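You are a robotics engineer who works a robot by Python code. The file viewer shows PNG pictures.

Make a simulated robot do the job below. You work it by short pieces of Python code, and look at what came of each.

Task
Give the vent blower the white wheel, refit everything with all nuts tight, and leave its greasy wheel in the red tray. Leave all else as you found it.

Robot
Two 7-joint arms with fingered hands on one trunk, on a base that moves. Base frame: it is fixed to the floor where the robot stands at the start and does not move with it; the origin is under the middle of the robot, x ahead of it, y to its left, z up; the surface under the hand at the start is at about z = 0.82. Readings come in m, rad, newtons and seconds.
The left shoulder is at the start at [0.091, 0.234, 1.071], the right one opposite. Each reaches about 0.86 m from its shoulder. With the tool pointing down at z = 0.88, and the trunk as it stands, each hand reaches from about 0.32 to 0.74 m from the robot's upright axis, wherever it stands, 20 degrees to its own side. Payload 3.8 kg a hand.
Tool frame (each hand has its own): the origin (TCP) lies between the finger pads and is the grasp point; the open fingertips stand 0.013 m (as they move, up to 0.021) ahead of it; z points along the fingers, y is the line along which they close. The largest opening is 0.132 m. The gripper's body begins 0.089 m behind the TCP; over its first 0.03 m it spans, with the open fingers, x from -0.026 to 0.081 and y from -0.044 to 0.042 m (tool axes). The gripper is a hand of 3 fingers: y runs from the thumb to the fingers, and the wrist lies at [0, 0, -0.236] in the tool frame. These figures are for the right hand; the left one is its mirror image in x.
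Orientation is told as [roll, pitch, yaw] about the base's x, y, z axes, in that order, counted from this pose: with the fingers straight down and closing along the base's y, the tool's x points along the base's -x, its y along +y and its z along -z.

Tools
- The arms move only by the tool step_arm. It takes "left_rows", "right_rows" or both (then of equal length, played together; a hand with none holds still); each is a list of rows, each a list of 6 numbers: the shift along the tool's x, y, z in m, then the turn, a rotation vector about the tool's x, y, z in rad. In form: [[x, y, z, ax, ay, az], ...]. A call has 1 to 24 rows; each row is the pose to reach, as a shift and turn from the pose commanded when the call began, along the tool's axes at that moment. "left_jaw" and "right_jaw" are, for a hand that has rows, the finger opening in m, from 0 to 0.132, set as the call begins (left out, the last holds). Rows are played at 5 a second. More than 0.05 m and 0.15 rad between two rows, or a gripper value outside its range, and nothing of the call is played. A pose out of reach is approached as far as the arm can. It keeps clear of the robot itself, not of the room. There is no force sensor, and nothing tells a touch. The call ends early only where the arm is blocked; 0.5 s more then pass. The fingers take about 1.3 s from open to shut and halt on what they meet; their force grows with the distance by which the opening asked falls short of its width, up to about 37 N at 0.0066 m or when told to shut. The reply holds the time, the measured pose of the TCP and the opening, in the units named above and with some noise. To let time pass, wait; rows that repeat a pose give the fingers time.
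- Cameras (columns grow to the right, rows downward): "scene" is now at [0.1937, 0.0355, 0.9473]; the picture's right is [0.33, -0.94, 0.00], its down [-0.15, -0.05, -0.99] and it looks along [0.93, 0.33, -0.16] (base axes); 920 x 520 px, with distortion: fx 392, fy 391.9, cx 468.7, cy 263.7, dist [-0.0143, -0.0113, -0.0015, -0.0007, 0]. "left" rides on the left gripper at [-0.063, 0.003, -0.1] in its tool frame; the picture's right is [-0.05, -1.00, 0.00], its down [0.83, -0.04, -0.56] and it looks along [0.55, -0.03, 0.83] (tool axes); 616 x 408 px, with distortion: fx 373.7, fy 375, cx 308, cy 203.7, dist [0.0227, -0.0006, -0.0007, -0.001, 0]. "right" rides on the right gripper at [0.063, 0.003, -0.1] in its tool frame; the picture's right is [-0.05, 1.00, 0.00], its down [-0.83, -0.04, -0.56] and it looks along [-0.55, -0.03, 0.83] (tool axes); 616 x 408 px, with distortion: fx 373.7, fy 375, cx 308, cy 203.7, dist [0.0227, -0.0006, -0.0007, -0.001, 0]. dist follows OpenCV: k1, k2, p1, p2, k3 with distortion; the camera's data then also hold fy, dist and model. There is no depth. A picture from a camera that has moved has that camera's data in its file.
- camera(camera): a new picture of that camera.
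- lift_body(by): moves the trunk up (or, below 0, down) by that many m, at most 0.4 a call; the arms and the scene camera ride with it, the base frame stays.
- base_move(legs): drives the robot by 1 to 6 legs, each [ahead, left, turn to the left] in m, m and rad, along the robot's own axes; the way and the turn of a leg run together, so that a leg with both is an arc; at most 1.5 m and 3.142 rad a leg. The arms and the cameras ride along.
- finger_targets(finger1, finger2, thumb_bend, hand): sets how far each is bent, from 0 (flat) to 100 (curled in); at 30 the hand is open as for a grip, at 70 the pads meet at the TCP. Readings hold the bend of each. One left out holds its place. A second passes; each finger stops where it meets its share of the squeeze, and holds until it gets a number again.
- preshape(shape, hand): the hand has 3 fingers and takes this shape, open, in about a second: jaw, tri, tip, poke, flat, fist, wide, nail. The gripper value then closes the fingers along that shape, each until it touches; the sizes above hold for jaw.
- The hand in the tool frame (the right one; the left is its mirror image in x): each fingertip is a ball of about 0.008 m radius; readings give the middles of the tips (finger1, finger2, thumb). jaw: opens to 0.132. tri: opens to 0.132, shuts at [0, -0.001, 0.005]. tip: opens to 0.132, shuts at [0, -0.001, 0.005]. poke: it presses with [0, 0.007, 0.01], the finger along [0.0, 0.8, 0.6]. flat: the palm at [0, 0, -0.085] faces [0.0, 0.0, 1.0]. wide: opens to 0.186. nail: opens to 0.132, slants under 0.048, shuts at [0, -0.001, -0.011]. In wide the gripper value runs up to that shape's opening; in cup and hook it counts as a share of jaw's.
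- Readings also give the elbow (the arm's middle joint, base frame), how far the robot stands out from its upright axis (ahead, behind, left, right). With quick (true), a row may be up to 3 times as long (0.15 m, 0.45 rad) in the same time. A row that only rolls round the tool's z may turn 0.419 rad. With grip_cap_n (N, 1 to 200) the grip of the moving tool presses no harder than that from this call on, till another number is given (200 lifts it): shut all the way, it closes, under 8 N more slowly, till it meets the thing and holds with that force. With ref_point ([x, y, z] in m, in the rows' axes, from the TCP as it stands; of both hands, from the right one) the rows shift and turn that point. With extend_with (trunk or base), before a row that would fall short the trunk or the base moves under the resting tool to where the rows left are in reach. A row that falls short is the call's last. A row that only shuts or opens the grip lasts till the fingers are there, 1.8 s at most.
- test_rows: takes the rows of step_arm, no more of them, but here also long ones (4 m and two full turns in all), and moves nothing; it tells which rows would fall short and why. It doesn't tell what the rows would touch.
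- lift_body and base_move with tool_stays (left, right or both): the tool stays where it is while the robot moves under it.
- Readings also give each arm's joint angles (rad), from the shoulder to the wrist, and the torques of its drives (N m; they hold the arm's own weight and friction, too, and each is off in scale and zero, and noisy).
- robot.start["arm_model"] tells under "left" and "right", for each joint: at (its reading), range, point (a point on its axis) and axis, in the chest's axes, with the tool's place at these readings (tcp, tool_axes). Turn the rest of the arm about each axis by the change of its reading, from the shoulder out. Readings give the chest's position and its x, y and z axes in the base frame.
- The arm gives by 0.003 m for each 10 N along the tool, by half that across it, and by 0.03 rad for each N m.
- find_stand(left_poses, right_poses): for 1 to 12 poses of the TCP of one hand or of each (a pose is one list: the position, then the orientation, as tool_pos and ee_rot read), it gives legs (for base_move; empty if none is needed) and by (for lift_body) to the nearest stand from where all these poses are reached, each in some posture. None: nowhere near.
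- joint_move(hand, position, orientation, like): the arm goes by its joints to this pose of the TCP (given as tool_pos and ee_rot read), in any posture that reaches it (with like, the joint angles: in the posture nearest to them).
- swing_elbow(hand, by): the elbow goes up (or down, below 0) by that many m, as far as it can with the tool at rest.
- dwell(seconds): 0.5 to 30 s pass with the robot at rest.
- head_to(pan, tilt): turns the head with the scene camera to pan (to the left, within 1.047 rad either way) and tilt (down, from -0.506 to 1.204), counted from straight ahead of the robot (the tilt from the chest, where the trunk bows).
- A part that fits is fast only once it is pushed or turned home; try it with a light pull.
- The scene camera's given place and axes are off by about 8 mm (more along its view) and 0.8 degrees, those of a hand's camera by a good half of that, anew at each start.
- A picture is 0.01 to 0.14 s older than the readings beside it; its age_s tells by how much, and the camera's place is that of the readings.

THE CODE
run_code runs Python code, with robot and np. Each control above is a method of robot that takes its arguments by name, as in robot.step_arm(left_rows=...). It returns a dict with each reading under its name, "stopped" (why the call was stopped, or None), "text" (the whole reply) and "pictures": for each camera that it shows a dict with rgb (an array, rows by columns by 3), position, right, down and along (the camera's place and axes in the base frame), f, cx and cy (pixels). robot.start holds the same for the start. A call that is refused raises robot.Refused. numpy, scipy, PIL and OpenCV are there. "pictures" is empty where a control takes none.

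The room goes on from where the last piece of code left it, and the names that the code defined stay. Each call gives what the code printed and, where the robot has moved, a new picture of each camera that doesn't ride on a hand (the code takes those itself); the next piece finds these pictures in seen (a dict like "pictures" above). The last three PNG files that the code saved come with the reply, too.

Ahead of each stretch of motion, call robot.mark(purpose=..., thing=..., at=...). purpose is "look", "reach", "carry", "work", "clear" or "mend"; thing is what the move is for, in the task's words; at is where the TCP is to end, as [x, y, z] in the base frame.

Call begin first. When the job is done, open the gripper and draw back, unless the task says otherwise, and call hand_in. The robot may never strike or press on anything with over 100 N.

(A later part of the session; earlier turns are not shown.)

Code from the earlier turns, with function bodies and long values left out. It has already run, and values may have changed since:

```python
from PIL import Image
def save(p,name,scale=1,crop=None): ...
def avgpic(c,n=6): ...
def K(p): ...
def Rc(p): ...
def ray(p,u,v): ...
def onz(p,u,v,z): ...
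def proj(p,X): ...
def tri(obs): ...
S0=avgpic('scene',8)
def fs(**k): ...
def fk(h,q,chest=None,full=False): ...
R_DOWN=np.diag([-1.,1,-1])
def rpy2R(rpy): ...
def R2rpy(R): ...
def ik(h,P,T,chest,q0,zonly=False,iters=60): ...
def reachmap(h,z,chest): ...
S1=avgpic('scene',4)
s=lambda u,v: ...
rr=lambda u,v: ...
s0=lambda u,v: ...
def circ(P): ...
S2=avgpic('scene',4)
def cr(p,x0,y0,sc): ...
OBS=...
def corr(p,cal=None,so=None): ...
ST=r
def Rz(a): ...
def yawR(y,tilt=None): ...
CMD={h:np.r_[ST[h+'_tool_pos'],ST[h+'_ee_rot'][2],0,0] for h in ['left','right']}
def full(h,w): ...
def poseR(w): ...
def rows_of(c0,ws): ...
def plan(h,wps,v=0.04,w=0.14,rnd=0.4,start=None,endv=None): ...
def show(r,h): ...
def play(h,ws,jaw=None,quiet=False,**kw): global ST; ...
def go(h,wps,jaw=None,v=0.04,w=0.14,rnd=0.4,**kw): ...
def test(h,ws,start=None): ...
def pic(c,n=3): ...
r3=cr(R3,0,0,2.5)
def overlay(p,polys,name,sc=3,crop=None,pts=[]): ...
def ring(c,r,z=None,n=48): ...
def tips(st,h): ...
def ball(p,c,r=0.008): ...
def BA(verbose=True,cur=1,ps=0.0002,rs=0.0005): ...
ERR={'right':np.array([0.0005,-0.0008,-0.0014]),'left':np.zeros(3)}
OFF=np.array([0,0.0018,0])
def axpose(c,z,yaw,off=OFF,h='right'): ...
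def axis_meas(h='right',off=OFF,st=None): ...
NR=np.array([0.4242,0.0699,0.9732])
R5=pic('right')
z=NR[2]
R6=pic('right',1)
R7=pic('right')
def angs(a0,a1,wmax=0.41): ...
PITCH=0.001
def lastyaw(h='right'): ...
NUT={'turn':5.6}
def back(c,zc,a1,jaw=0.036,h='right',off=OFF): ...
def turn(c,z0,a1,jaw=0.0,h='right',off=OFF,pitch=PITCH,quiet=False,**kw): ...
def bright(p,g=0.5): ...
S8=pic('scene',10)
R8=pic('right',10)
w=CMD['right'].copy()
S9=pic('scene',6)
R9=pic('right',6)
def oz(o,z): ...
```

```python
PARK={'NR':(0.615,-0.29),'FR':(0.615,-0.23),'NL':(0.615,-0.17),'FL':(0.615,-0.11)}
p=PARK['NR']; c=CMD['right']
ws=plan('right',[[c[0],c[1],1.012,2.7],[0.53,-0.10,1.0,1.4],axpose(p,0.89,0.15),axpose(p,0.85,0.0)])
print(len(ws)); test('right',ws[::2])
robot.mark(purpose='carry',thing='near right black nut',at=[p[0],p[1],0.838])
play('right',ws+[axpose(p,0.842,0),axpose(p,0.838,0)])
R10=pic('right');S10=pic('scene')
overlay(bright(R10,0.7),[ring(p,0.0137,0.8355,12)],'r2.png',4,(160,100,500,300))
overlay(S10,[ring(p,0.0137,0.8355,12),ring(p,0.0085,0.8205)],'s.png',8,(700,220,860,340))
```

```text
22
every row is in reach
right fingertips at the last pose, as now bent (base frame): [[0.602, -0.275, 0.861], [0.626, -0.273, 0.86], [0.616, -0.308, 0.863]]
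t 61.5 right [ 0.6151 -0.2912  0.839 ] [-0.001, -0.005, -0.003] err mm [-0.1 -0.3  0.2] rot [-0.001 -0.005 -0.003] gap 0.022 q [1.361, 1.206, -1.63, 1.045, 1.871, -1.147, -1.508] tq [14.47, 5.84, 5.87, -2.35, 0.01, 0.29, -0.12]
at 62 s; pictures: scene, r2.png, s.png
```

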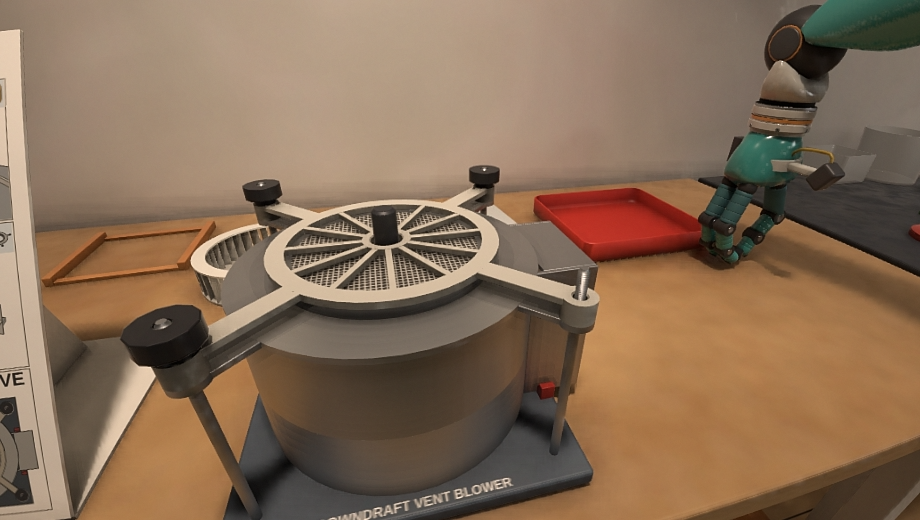

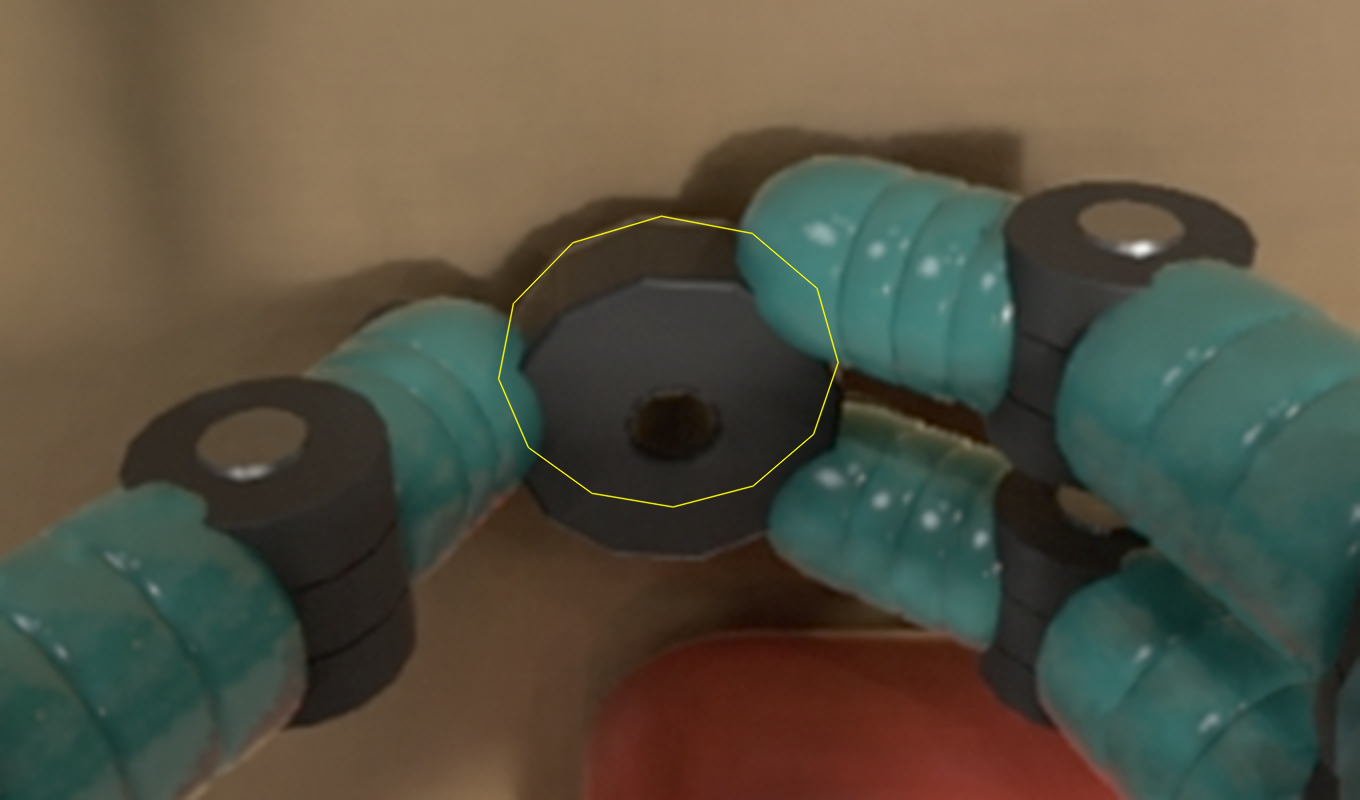

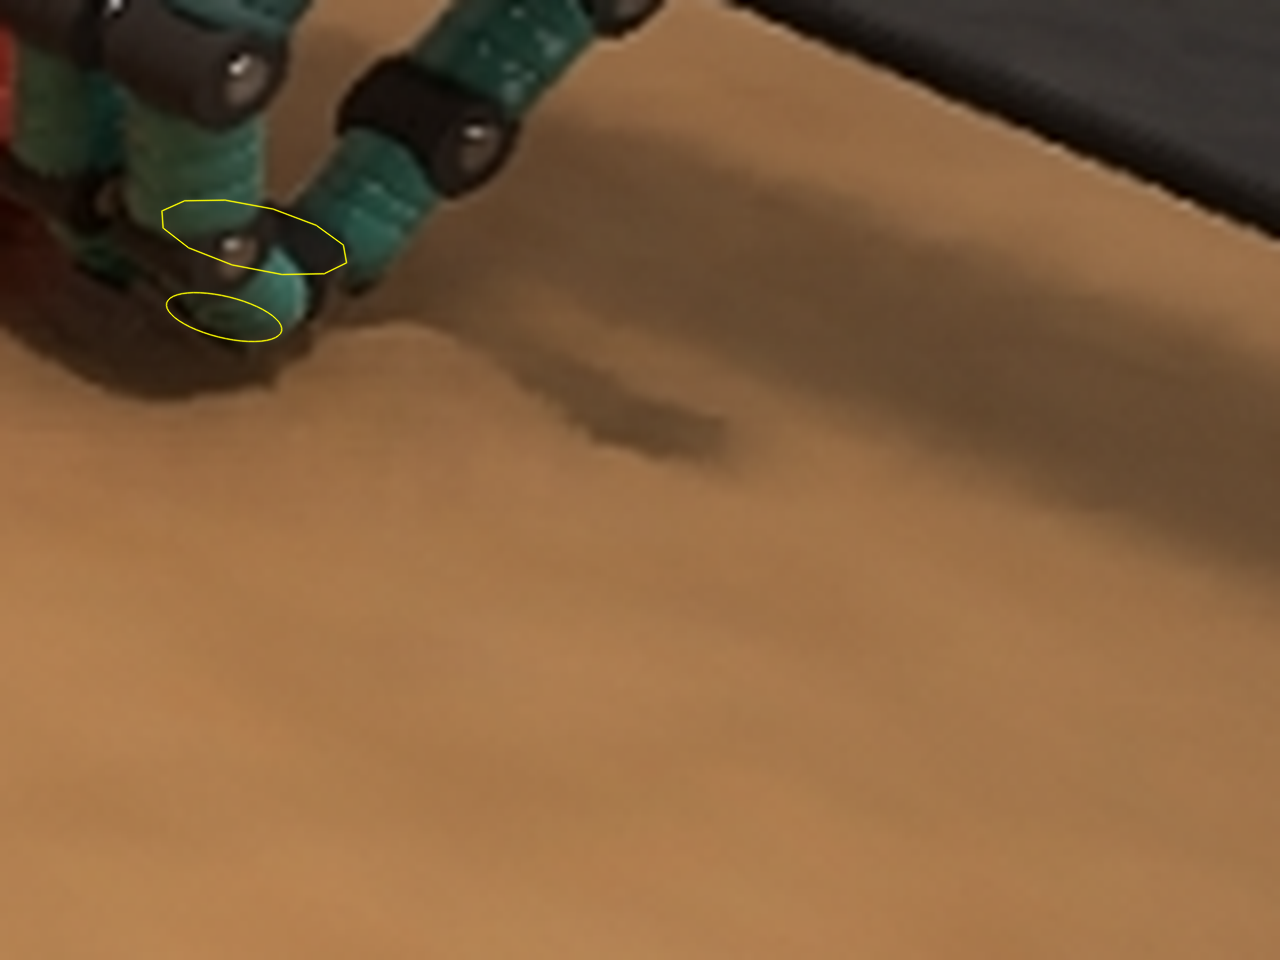

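```python
FR=np.array([0.6069,0.0588,0.9732])
robot.mark(purpose='clear',thing='near right black nut',at=[p[0],p[1],0.87])
c=CMD['right'].copy()
play('right',[c,c+[0,0,0.008,0,0,0],c+[0,0,0.025,0,0,0]],jaw=0.04)
R11=pic('right',2)
robot.mark(purpose='reach',thing='far right black nut',at=[FR[0],FR[1],0.9745])
go('right',[[0.612,-0.22,0.96,-0.8],[0.607,-0.02,1.03,-2.2],axpose(FR,1.005,-3.0)])
print([l for l in ST['text'].split('\n') if 'allow' in l])
R12=pic('right');S12=pic('scene')
overlay(bright(R11,0.7),[ring(p,0.0137,0.8355,12)],'r.png',4,(160,60,500,300))
overlay(bright(R12,0.7),[ring(FR,0.0137,0.972,12)],'r2.png',4,(160,60,500,300),[FR])
```

```text
t 63.4 right [ 0.6147 -0.2913  0.8638] [-0.003, -0.005, -0.003] err mm [-0.5 -0.4  0. ] rot [-0.003 -0.005 -0.003] gap 0.0408 q [1.396, 1.243, -1.614, 1.082, 1.862, -1.192, -1.494] tq [15.18, 5.6, 6.09, -2.31, 0.12, 0.11, -0.18]  
t 68.4 right [0.6071 0.0611 1.0061] [-0.001, -0.001, -3.003] err mm [ 0.3 -0.4  0.3] rot [ 0.001  0.001 -0.003] gap 0.0408 q [1.976, 0.862, -1.796, 1.482, 2.0, -1.286, 2.321] tq [17.08, 3.44, 6.55, -2.24, 0.1, 0.2, -0.1]  
["right joints allow a turn about the tool's z of: [0.698, -5.411]"]
at 68 s; pictures: scene, r.png, r2.png
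```

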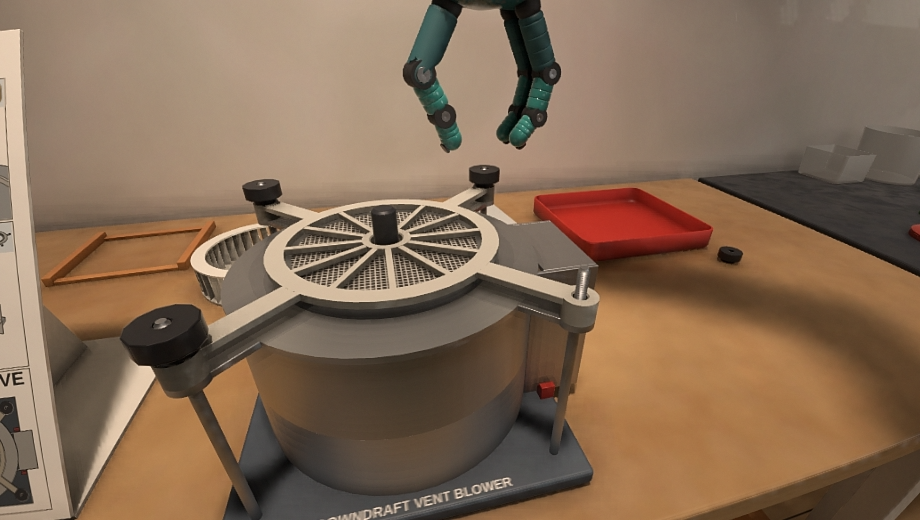

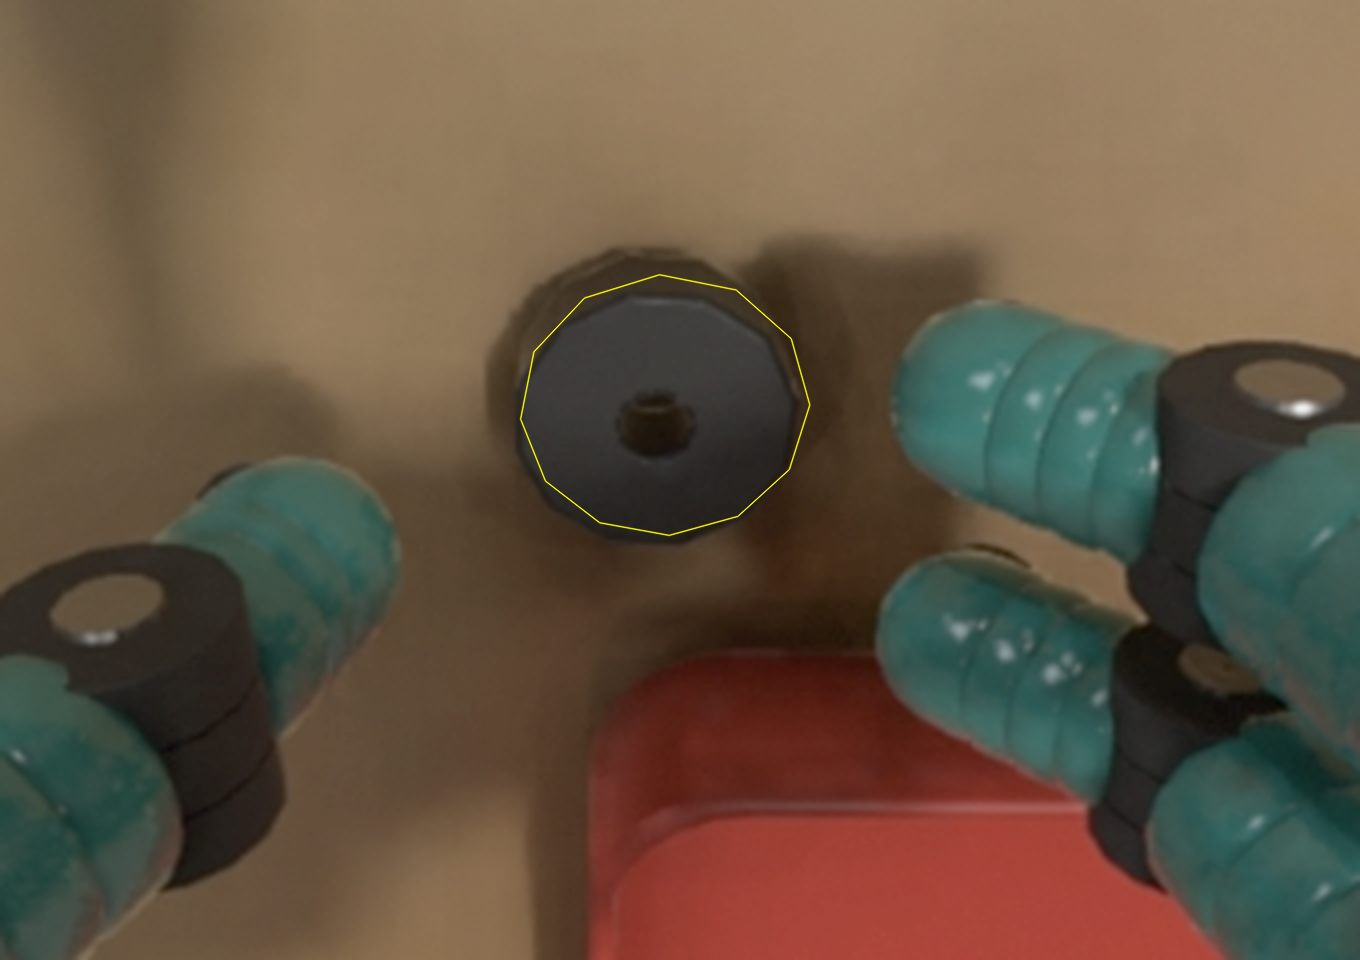

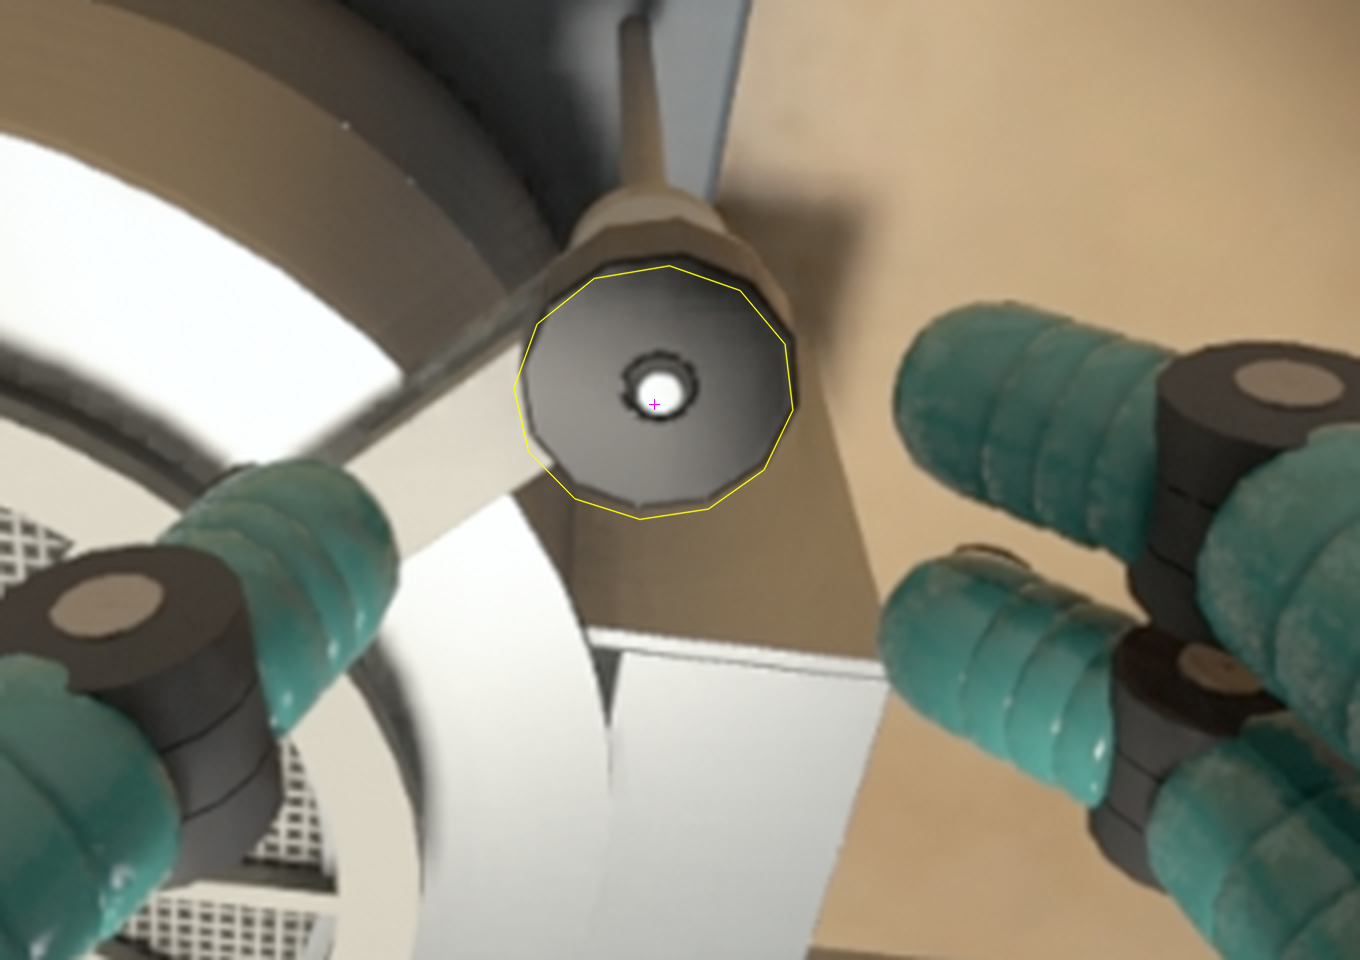

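```python
r12=cr(R12,160,60,4)
OBS['FR'].append(r12(660,394))
OBS['NR']+=[cr(R5,160,100,4)(665,401),cr(R6,160,100,4)(668,408),cr(R7,160,100,4)(668,408)]
print(oz(r12(660,394),0.9732))
FR=np.array([0.6074,0.0584,0.9732]); ERR['right']=np.array([0.0001,-0.0006,-0.0001])
go('right',[axpose(FR,0.9748,-3.55)],jaw=0.036,v=0.015)
robot.mark(purpose='work',thing='far right black nut',at=[FR[0],FR[1],0.978])
def first_turn(c,z0,a1,h='right',off=OFF,jaw=0.0):
    a0=lastyaw(h); s=np.sign(a1-a0); A=np.r_[a0+s*np.array([0.08,0.22]),angs(a0+s*0.22,a1)]
    return play(h,[CMD[h].copy()]+[axpose(c,z0+PITCH*(a-a0)/6.283,a,off,h) for a in A],jaw=jaw)
first_turn(FR,0.9748,2.15); NUT['turn']=5.7
PICS=[pic('scene')]
for i in range(2):
    zc=0.9748+PITCH*NUT['turn']/6.283
    r=back(FR,zc,-3.55); print('t',r['clock'],r['right_joint angles'],r['right_finger_gap'])
    turn(FR,zc,2.15,jaw=0.012); NUT['turn']+=5.7
R13=pic('right');S13=pic('scene')
dz=PITCH*NUT['turn']/6.283; print(dz)
overlay(bright(S13,0.7),[ring(FR,0.0137,z-0.001+dz,12),ring(FR,0.0095,0.957)],'s.png',10,(430,130,550,220),[FR])
overlay(bright(R13,0.7),[ring(FR,0.0137,z-0.001+dz,12)],'r2.png',4,(160,100,500,300),[FR])
```

```text
[0.608  0.0583 0.9732]
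t 70.1 right [0.608  0.0597 0.9748] [0.0, 0.003, 2.729] err mm [-0.  -1.  -0.1] rot [-0.001 -0.003 -0.004] gap 0.0358 q [1.981, 0.84, -1.888, 1.494, 2.011, -1.187, 2.869] tq [17.02, 2.51, 6.61, -2.61, 0.15, 0.14, -0.12]  
t 74.9 right [0.6098 0.0612 0.9751] [0.002, -0.001, 2.156] err mm [ 1.   1.2 -0.7] rot [-0.     0.002  0.006] gap 0.0191 q [1.702, 0.859, -1.442, 1.484, 1.731, -1.456, -2.766] tq [16.85, 5.68, 7.26, -1.57, -0.36, -0.36, -0.16]  
t 79.4 [1.972, 0.84, -1.874, 1.491, 2.009, -1.199, 2.864] 0.0366
t 83.5 right [0.6085 0.0602 0.9755] [0.003, -0.002, 2.153] err mm [-0.3  0.2 -1.2] rot [0.    0.004 0.003] gap 0.022 q [1.691, 0.857, -1.431, 1.48, 1.726, -1.463, -2.766] tq [17.77, 5.01, 7.6, -1.88, -0.2, -0.47, -0.11]  
t 88.1 [1.972, 0.843, -1.873, 1.492, 2.005, -1.197, 2.871] 0.0373
t 92.5 right [0.6088 0.0596 0.9774] [-0.002, 0.001, 2.148] err mm [-0.  -0.4 -0.2] rot [ 0.    -0.002 -0.002] gap 0.0183 q [1.689, 0.859, -1.429, 1.482, 1.723, -1.464, -2.756] tq [19.56, 5.63, 8.41, -1.96, -0.14, -0.35, -0.09]  
0.0027216297946840683
at 93 s; pictures: scene, s.png, r2.png
```

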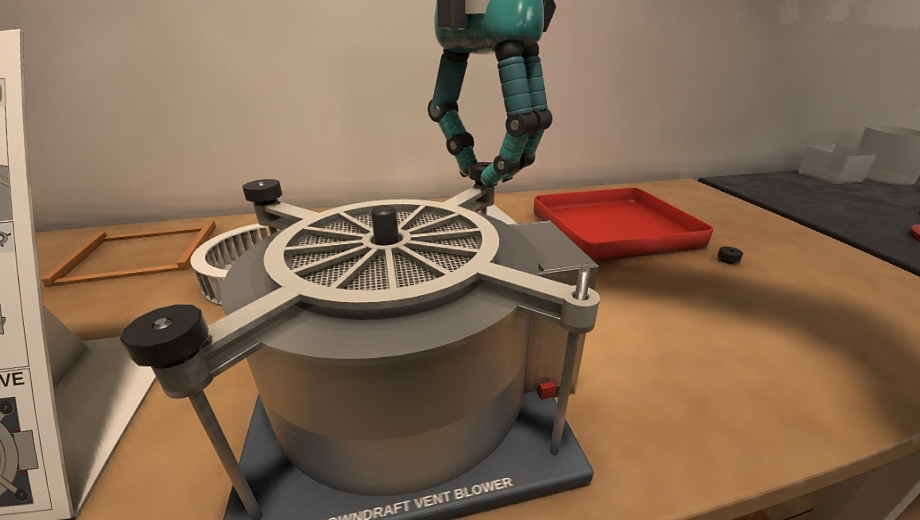

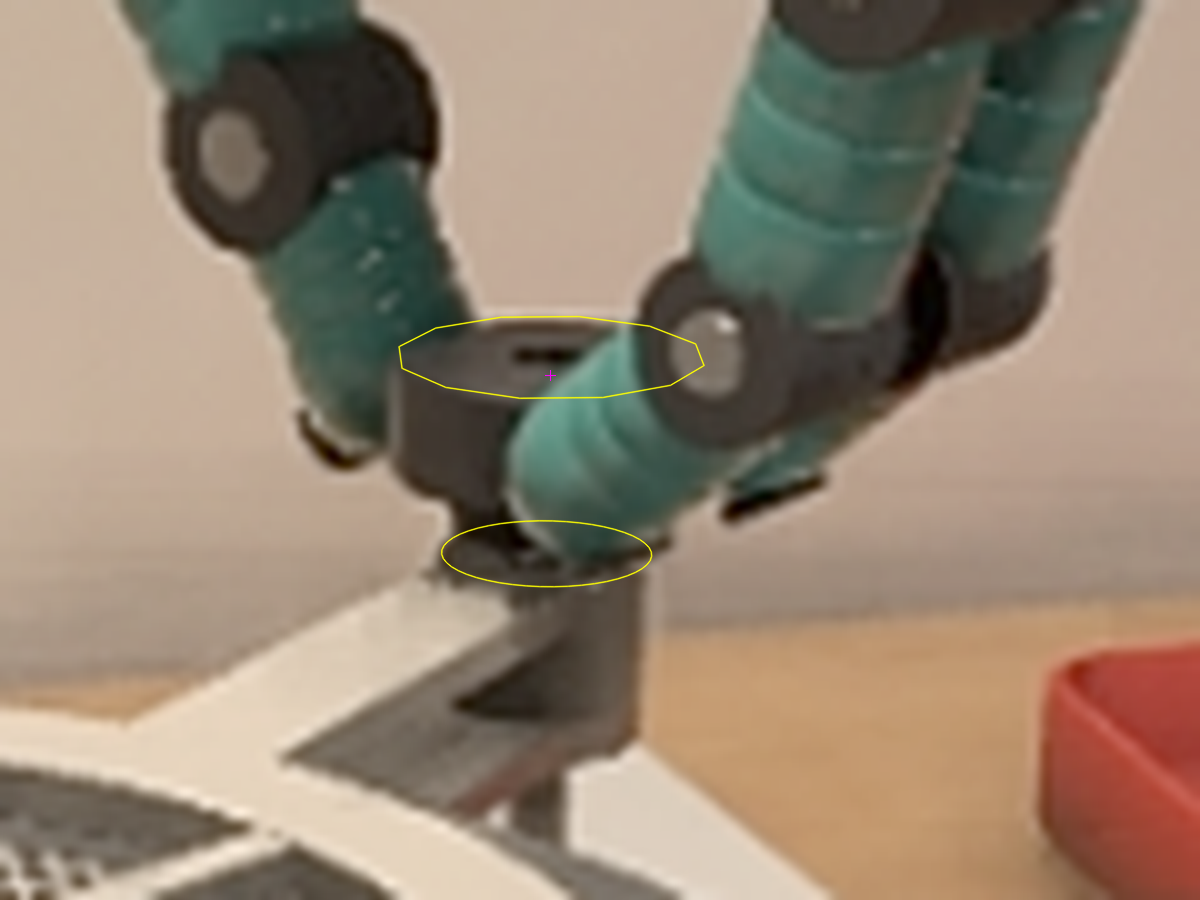

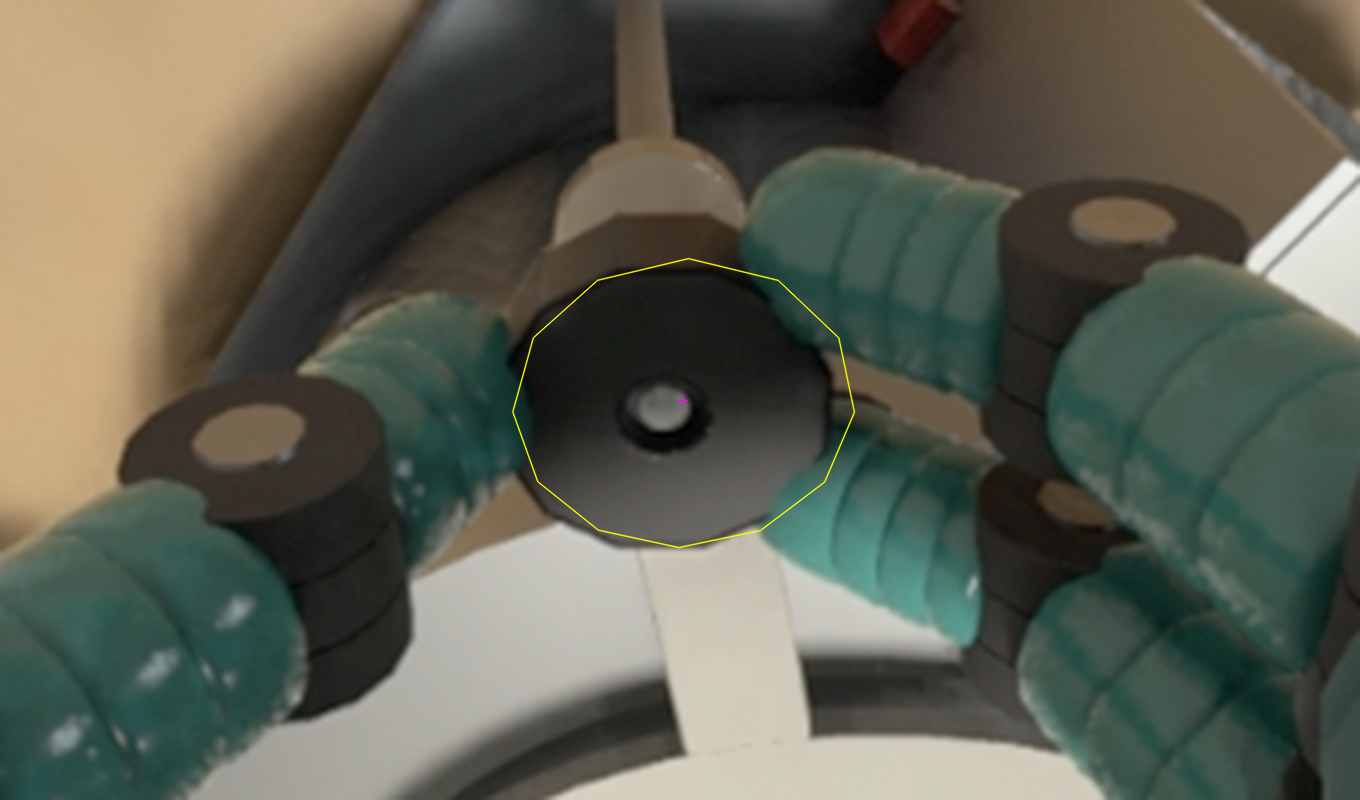

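```python
zc=0.9748+PITCH*NUT['turn']/6.283
r=back(FR,zc,-3.6)
turn(FR,zc,2.3,jaw=0.012); NUT['turn']+=5.9
R13=pic('right');S13=pic('scene')
w=CMD['right'].copy(); w[2]+=0.003
play('right',[w])
R14=pic('right');S14=pic('scene')
def side(ps,name,sc,crop,g=0.6):
    ims=[Image.fromarray(bright(p,g)['rgb']).crop(crop) for p in ps]; ims=[np.array(i.resize((int(i.width*sc),int(i.height*sc)),Image.LANCZOS)) for i in ims]
    Image.fromarray(np.hstack(ims)).save(name)
side([R13,R14],'r.png',6,(270,110,390,250)); side([S13,S14],'s.png',9,(445,140,525,215))
```

```text
t 102.2 right [0.6085 0.06   0.9787] [0.002, 0.002, 2.301] err mm [-0.1 -0.2  0.1] rot [-0.003  0.     0.001] gap 0.0203 q [1.691, 0.859, -1.424, 1.484, 1.721, -1.47, -2.909] tq [18.11, 4.39, 7.91, -1.42, -0.37, 0.01, -0.14]  
t 102.6 right [0.6085 0.0599 0.979 ] [0.004, 0.0, 2.301] err mm [-0.1 -0.3 -2.6] rot [-0.003  0.003  0.001] gap 0.0203 q [1.693, 0.86, -1.422, 1.487, 1.721, -1.471, -2.908] tq [20.55, 6.4, 9.25, -1.4, -0.31, -0.33, -0.09]
at 103 s; pictures: scene, r.png, s.png
```

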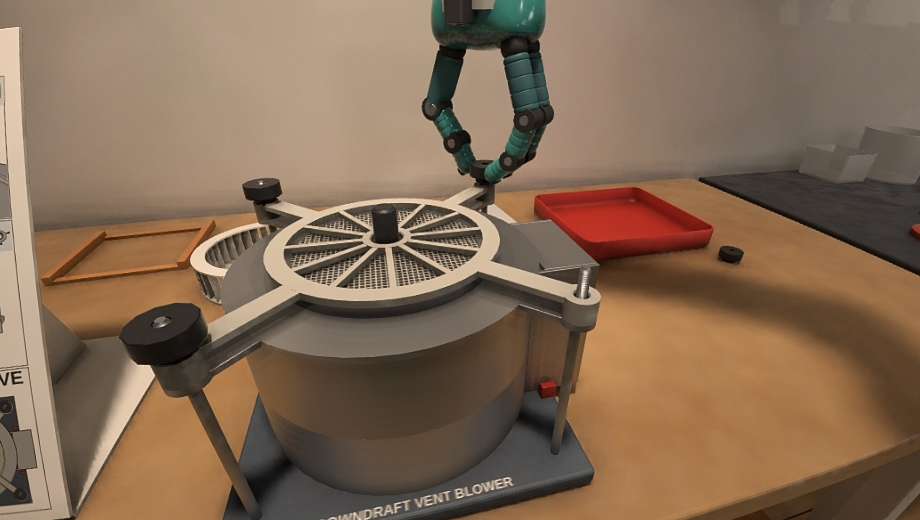

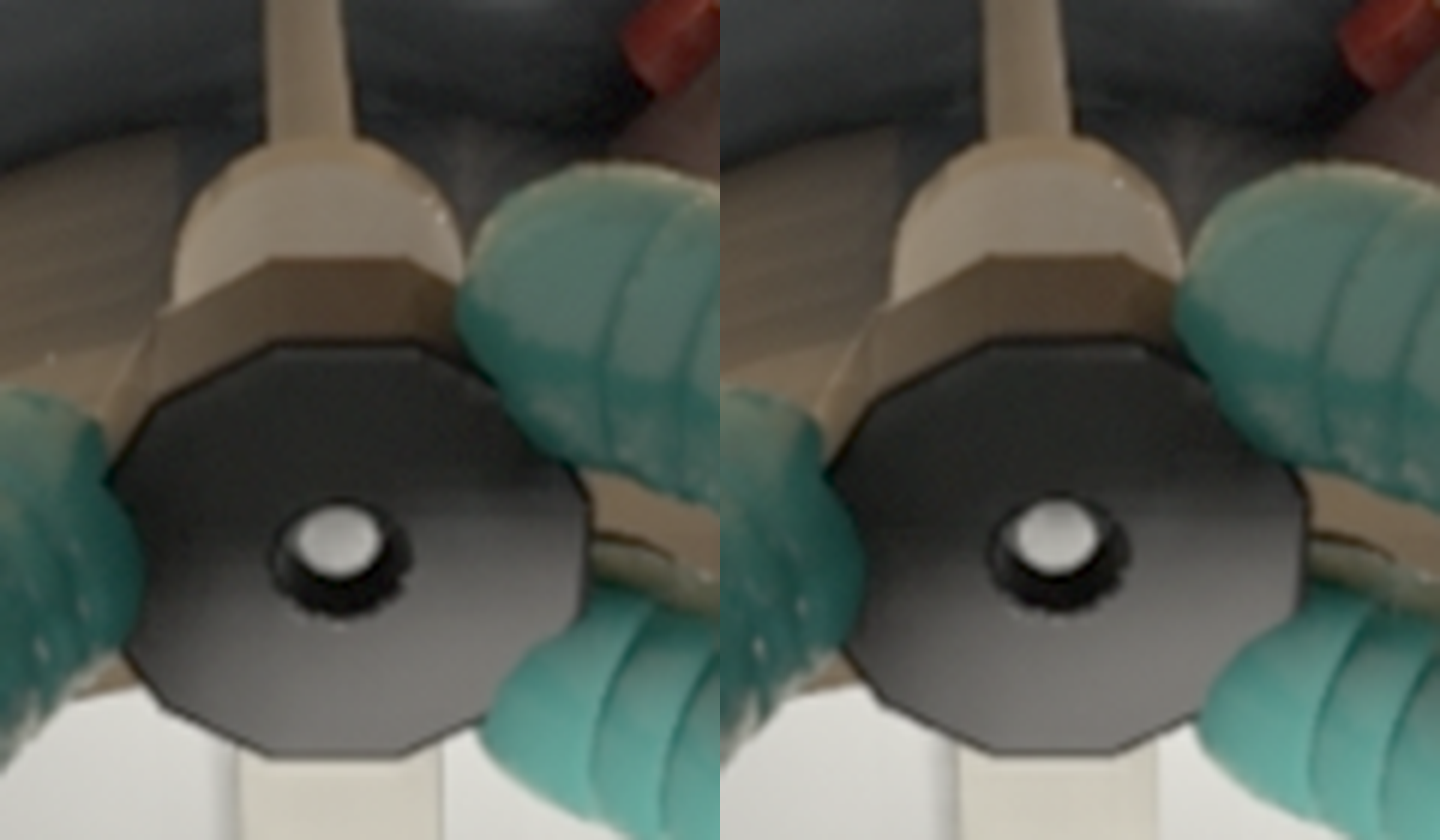

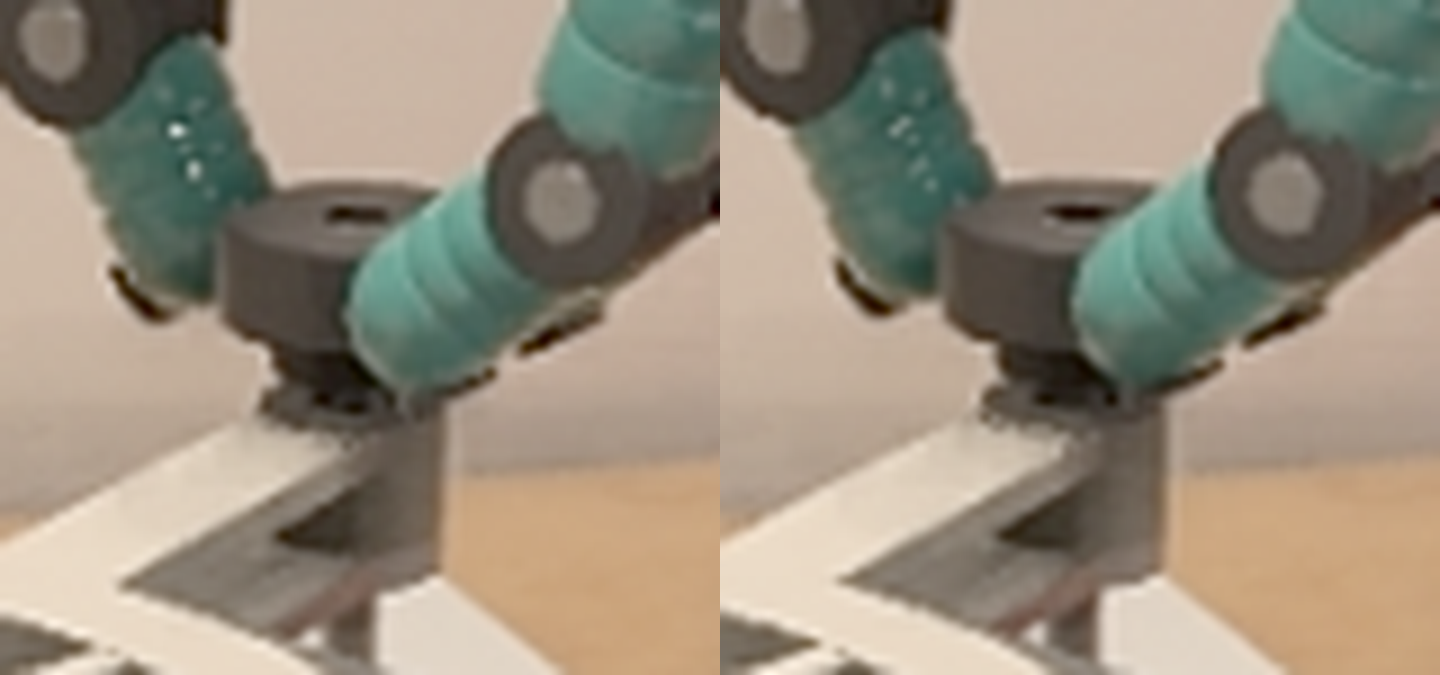

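```python
zc=0.9748+PITCH*NUT['turn']/6.283
CMDbak=CMD['right'].copy()
a0=lastyaw()
play('right',[axpose(FR,zc,a0)]+[axpose(FR,zc,a) for a in angs(a0,-3.6)],jaw=0.036,quiet=True)
turn(FR,zc,2.3,jaw=0.012); NUT['turn']+=5.9
z_before=ST['right_tool_pos'][2]
R13=pic('right');S13=pic('scene')
w=CMD['right'].copy(); w[2]+=0.004
play('right',[w]); print(ST['right_tool_pos'][2]-z_before,NUT)
R14=pic('right');S14=pic('scene')
side([R13,R14],'r.png',6,(270,110,390,250)); side([S13,S14],'s.png',9,(445,140,525,215))
```

```text
t 110.9 right [0.6087 0.0606 0.9784] [-0.002, -0.002, 2.304] err mm [ 0.1  0.4 -1.1] rot [ 0.003 -0.     0.004] gap 0.0217 q [1.686, 0.86, -1.414, 1.485, 1.719, -1.473, -2.909] tq [16.54, 5.0, 7.46, -1.13, -0.25, -0.21, -0.16]  
t 111.3 right [0.6087 0.0606 0.984 ] [-0.002, -0.002, 2.302] err mm [0.1 0.4 0.5] rot [ 0.003 -0.     0.002] gap 0.0217 q [1.691, 0.86, -1.41, 1.482, 1.723, -1.48, -2.909] tq [17.64, 4.99, 7.37, -1.34, -0.3, 0.02, -0.02]  
0.005599999999999938 {'turn': 28.9}
at 111 s; pictures: scene, r.png, s.png
```

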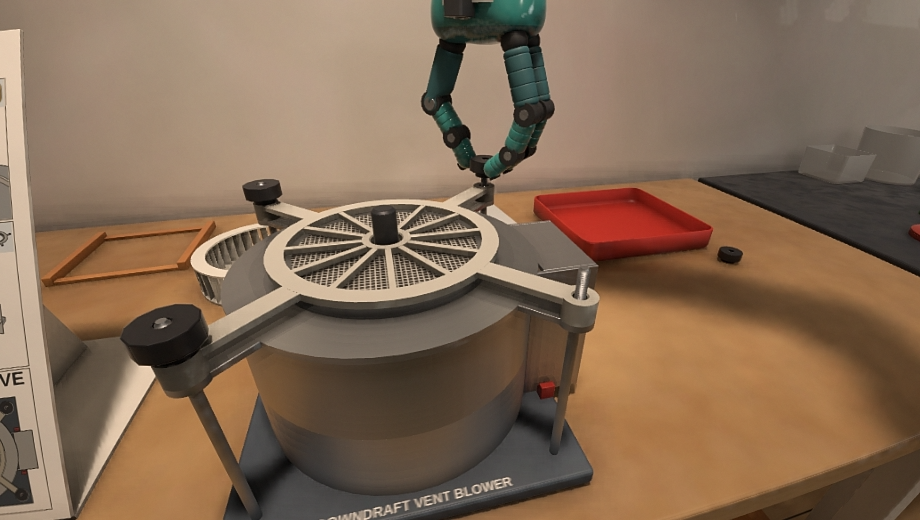

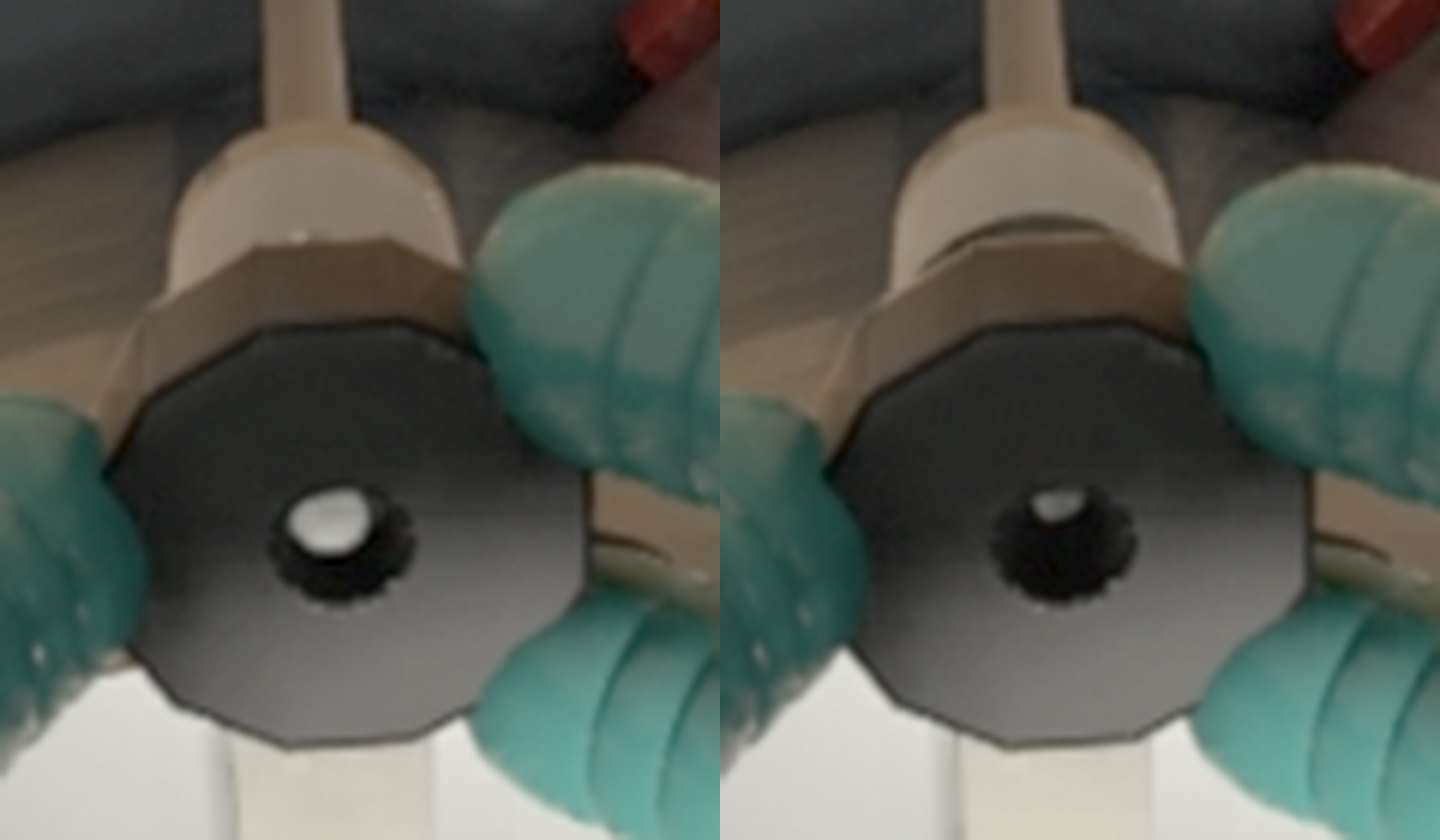

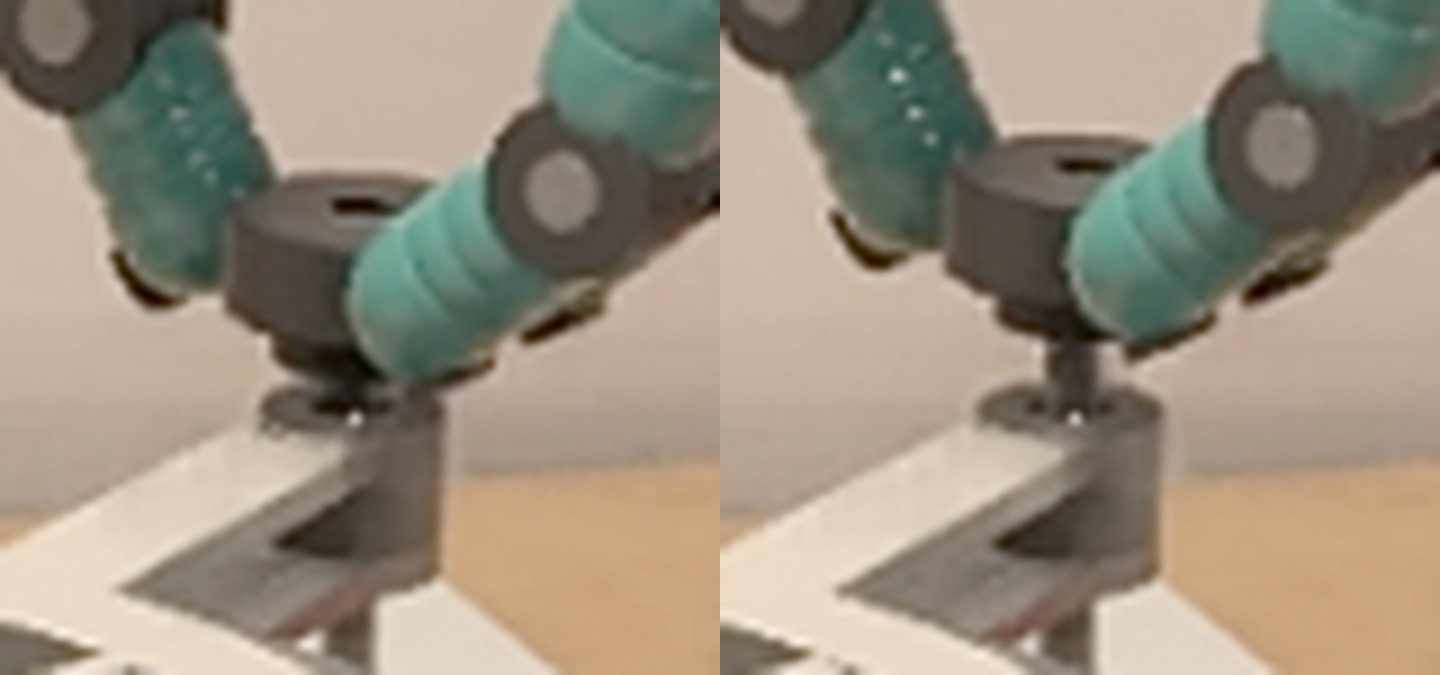

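```python
print('sheet corner',tri([(corr(S1),341,204),(corr(S0),343,86),(corr(S2),21,29)]))
NL=np.array([0.4354,0.2535,0.9732]); FL=np.array([0.6182,0.2418,0.9732])
def park(name,mid,zdown=0.8375):
    p=PARK[name]; c=CMD['right'].copy()
    ws=plan('right',[[c[0],c[1],1.012,c[3]-0.05]]+mid+[axpose(p,0.89,0.15),axpose(p,0.85,0.0)])
    robot.mark(purpose='carry',thing='black nut',at=[p[0],p[1],zdown])
    play('right',ws+[axpose(p,0.842,0),axpose(p,zdown,0)])
    a=pic('right',2)
    robot.mark(purpose='clear',thing='black nut',at=[p[0],p[1],0.865])
    c=CMD['right'].copy()
    play('right',[c,c+[0,0,0.008,0,0,0],c+[0,0,0.025,0,0,0]],jaw=0.04)
    return a,pic('right',2)
a,b=park('FR',[[0.61,-0.08,1.0,1.3]])
ws=plan('right',[[0.59,-0.17,0.97,-0.5],[0.50,0.04,1.04,-1.5],axpose(NL,1.035,-2.3),axpose(NL,1.005,-2.5)])
print(len(ws)); test('right',ws[1::2]+[ws[-1]])
side([a,b],'r.png',4,(240,90,410,250))
```

```text
sheet corner (array([0.6188, 0.3569, 1.0827]), [0.0005411539945002683, 0.0002827022938716324, 0.000547917584259324])
t 115.8 right [ 0.6137 -0.2318  0.8369] [-0.001, -0.002, 0.0] err mm [-1.2 -0.6 -0.7] rot [-0.001 -0.002 -0.   ] gap 0.0217 q [1.361, 1.189, -1.576, 1.208, 1.766, -1.155, -1.307] tq [15.35, 5.75, 6.49, -1.5, 0.05, 0.34, -0.11]  
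t 117.6 right [ 0.614  -0.2318  0.8625] [-0.001, -0.002, 0.002] err mm [-0.9 -0.6 -0.1] rot [-0.001 -0.002  0.002] gap 0.0399 q [1.395, 1.223, -1.559, 1.244, 1.766, -1.203, -1.297] tq [15.04, 5.39, 6.58, -2.14, 0.19, 0.11, -0.09]  
20
every row is in reach
right fingertips at the last pose, as now bent (base frame): [[0.461, 0.24, 1.0], [0.441, 0.225, 1.0], [0.417, 0.278, 1.001]]
at 118 s; pictures: scene, r.png
```

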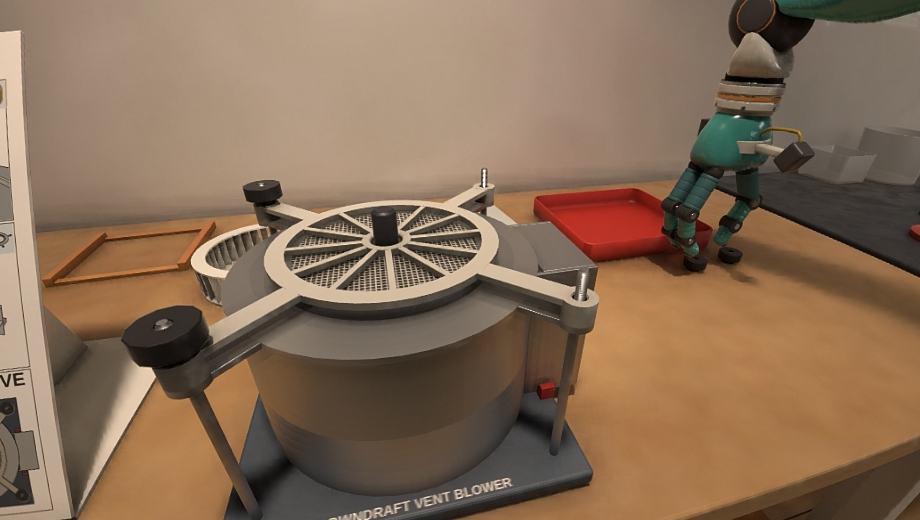

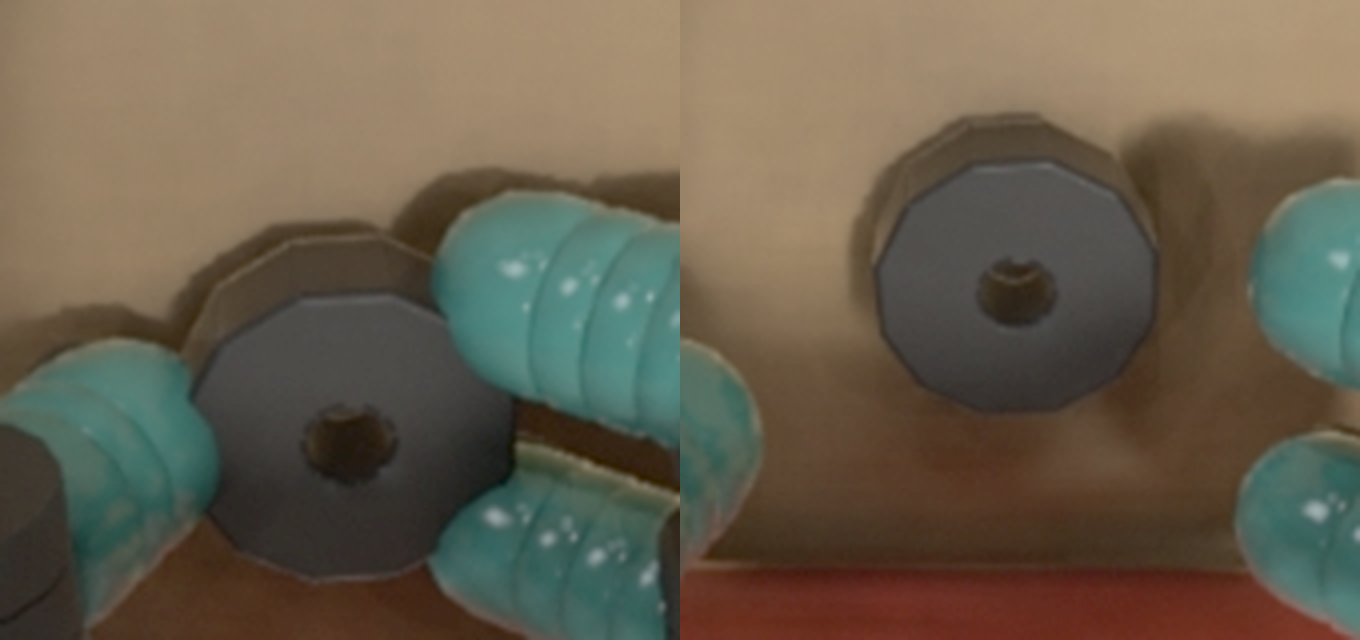

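```python
PP={'NR':R11,'FR':b}
robot.mark(purpose='reach',thing='near left black nut',at=[NL[0],NL[1],0.9745])
play('right',ws)
print([l for l in ST['text'].split('\n') if 'allow' in l])
R15=pic('right');S15=pic('scene')
overlay(bright(R15,0.7),[ring(NL,0.0137,0.972,12)],'r2.png',4,(160,60,500,300),[NL])
a0=lastyaw()
test('right',[axpose(NL,0.9745,a) for a in np.linspace(a0,a0+5.4,12)])
```

```text
t 122.1 right [0.4337 0.2557 1.0055] [0.002, 0.002, -2.502] err mm [-0.5  0.2  0.4] rot [-0.    -0.003 -0.002] gap 0.0402 q [2.107, 0.52, -1.628, 1.815, 1.951, -1.213, 2.539] tq [14.99, 4.93, 7.13, -2.36, 0.13, 0.14, -0.16]  
["right joints allow a turn about the tool's z of: [1.047, -5.585]"]
right hand would fall short: row 8, 9, 10, 11, 12 (row 8: joint 5, 7 at its end (1 is at the shoulder); short by 0.001 m and 1.728 rad; another posture of the arm reaches the last pose; with extend_with the robot looks for a place from which the rows are in reach)
right fingertips at the last pose, as now bent (base frame): [[0.441, 0.225, 0.969], [0.418, 0.231, 0.969], [0.443, 0.283, 0.97]]
at 122 s; pictures: scene, r2.png
```

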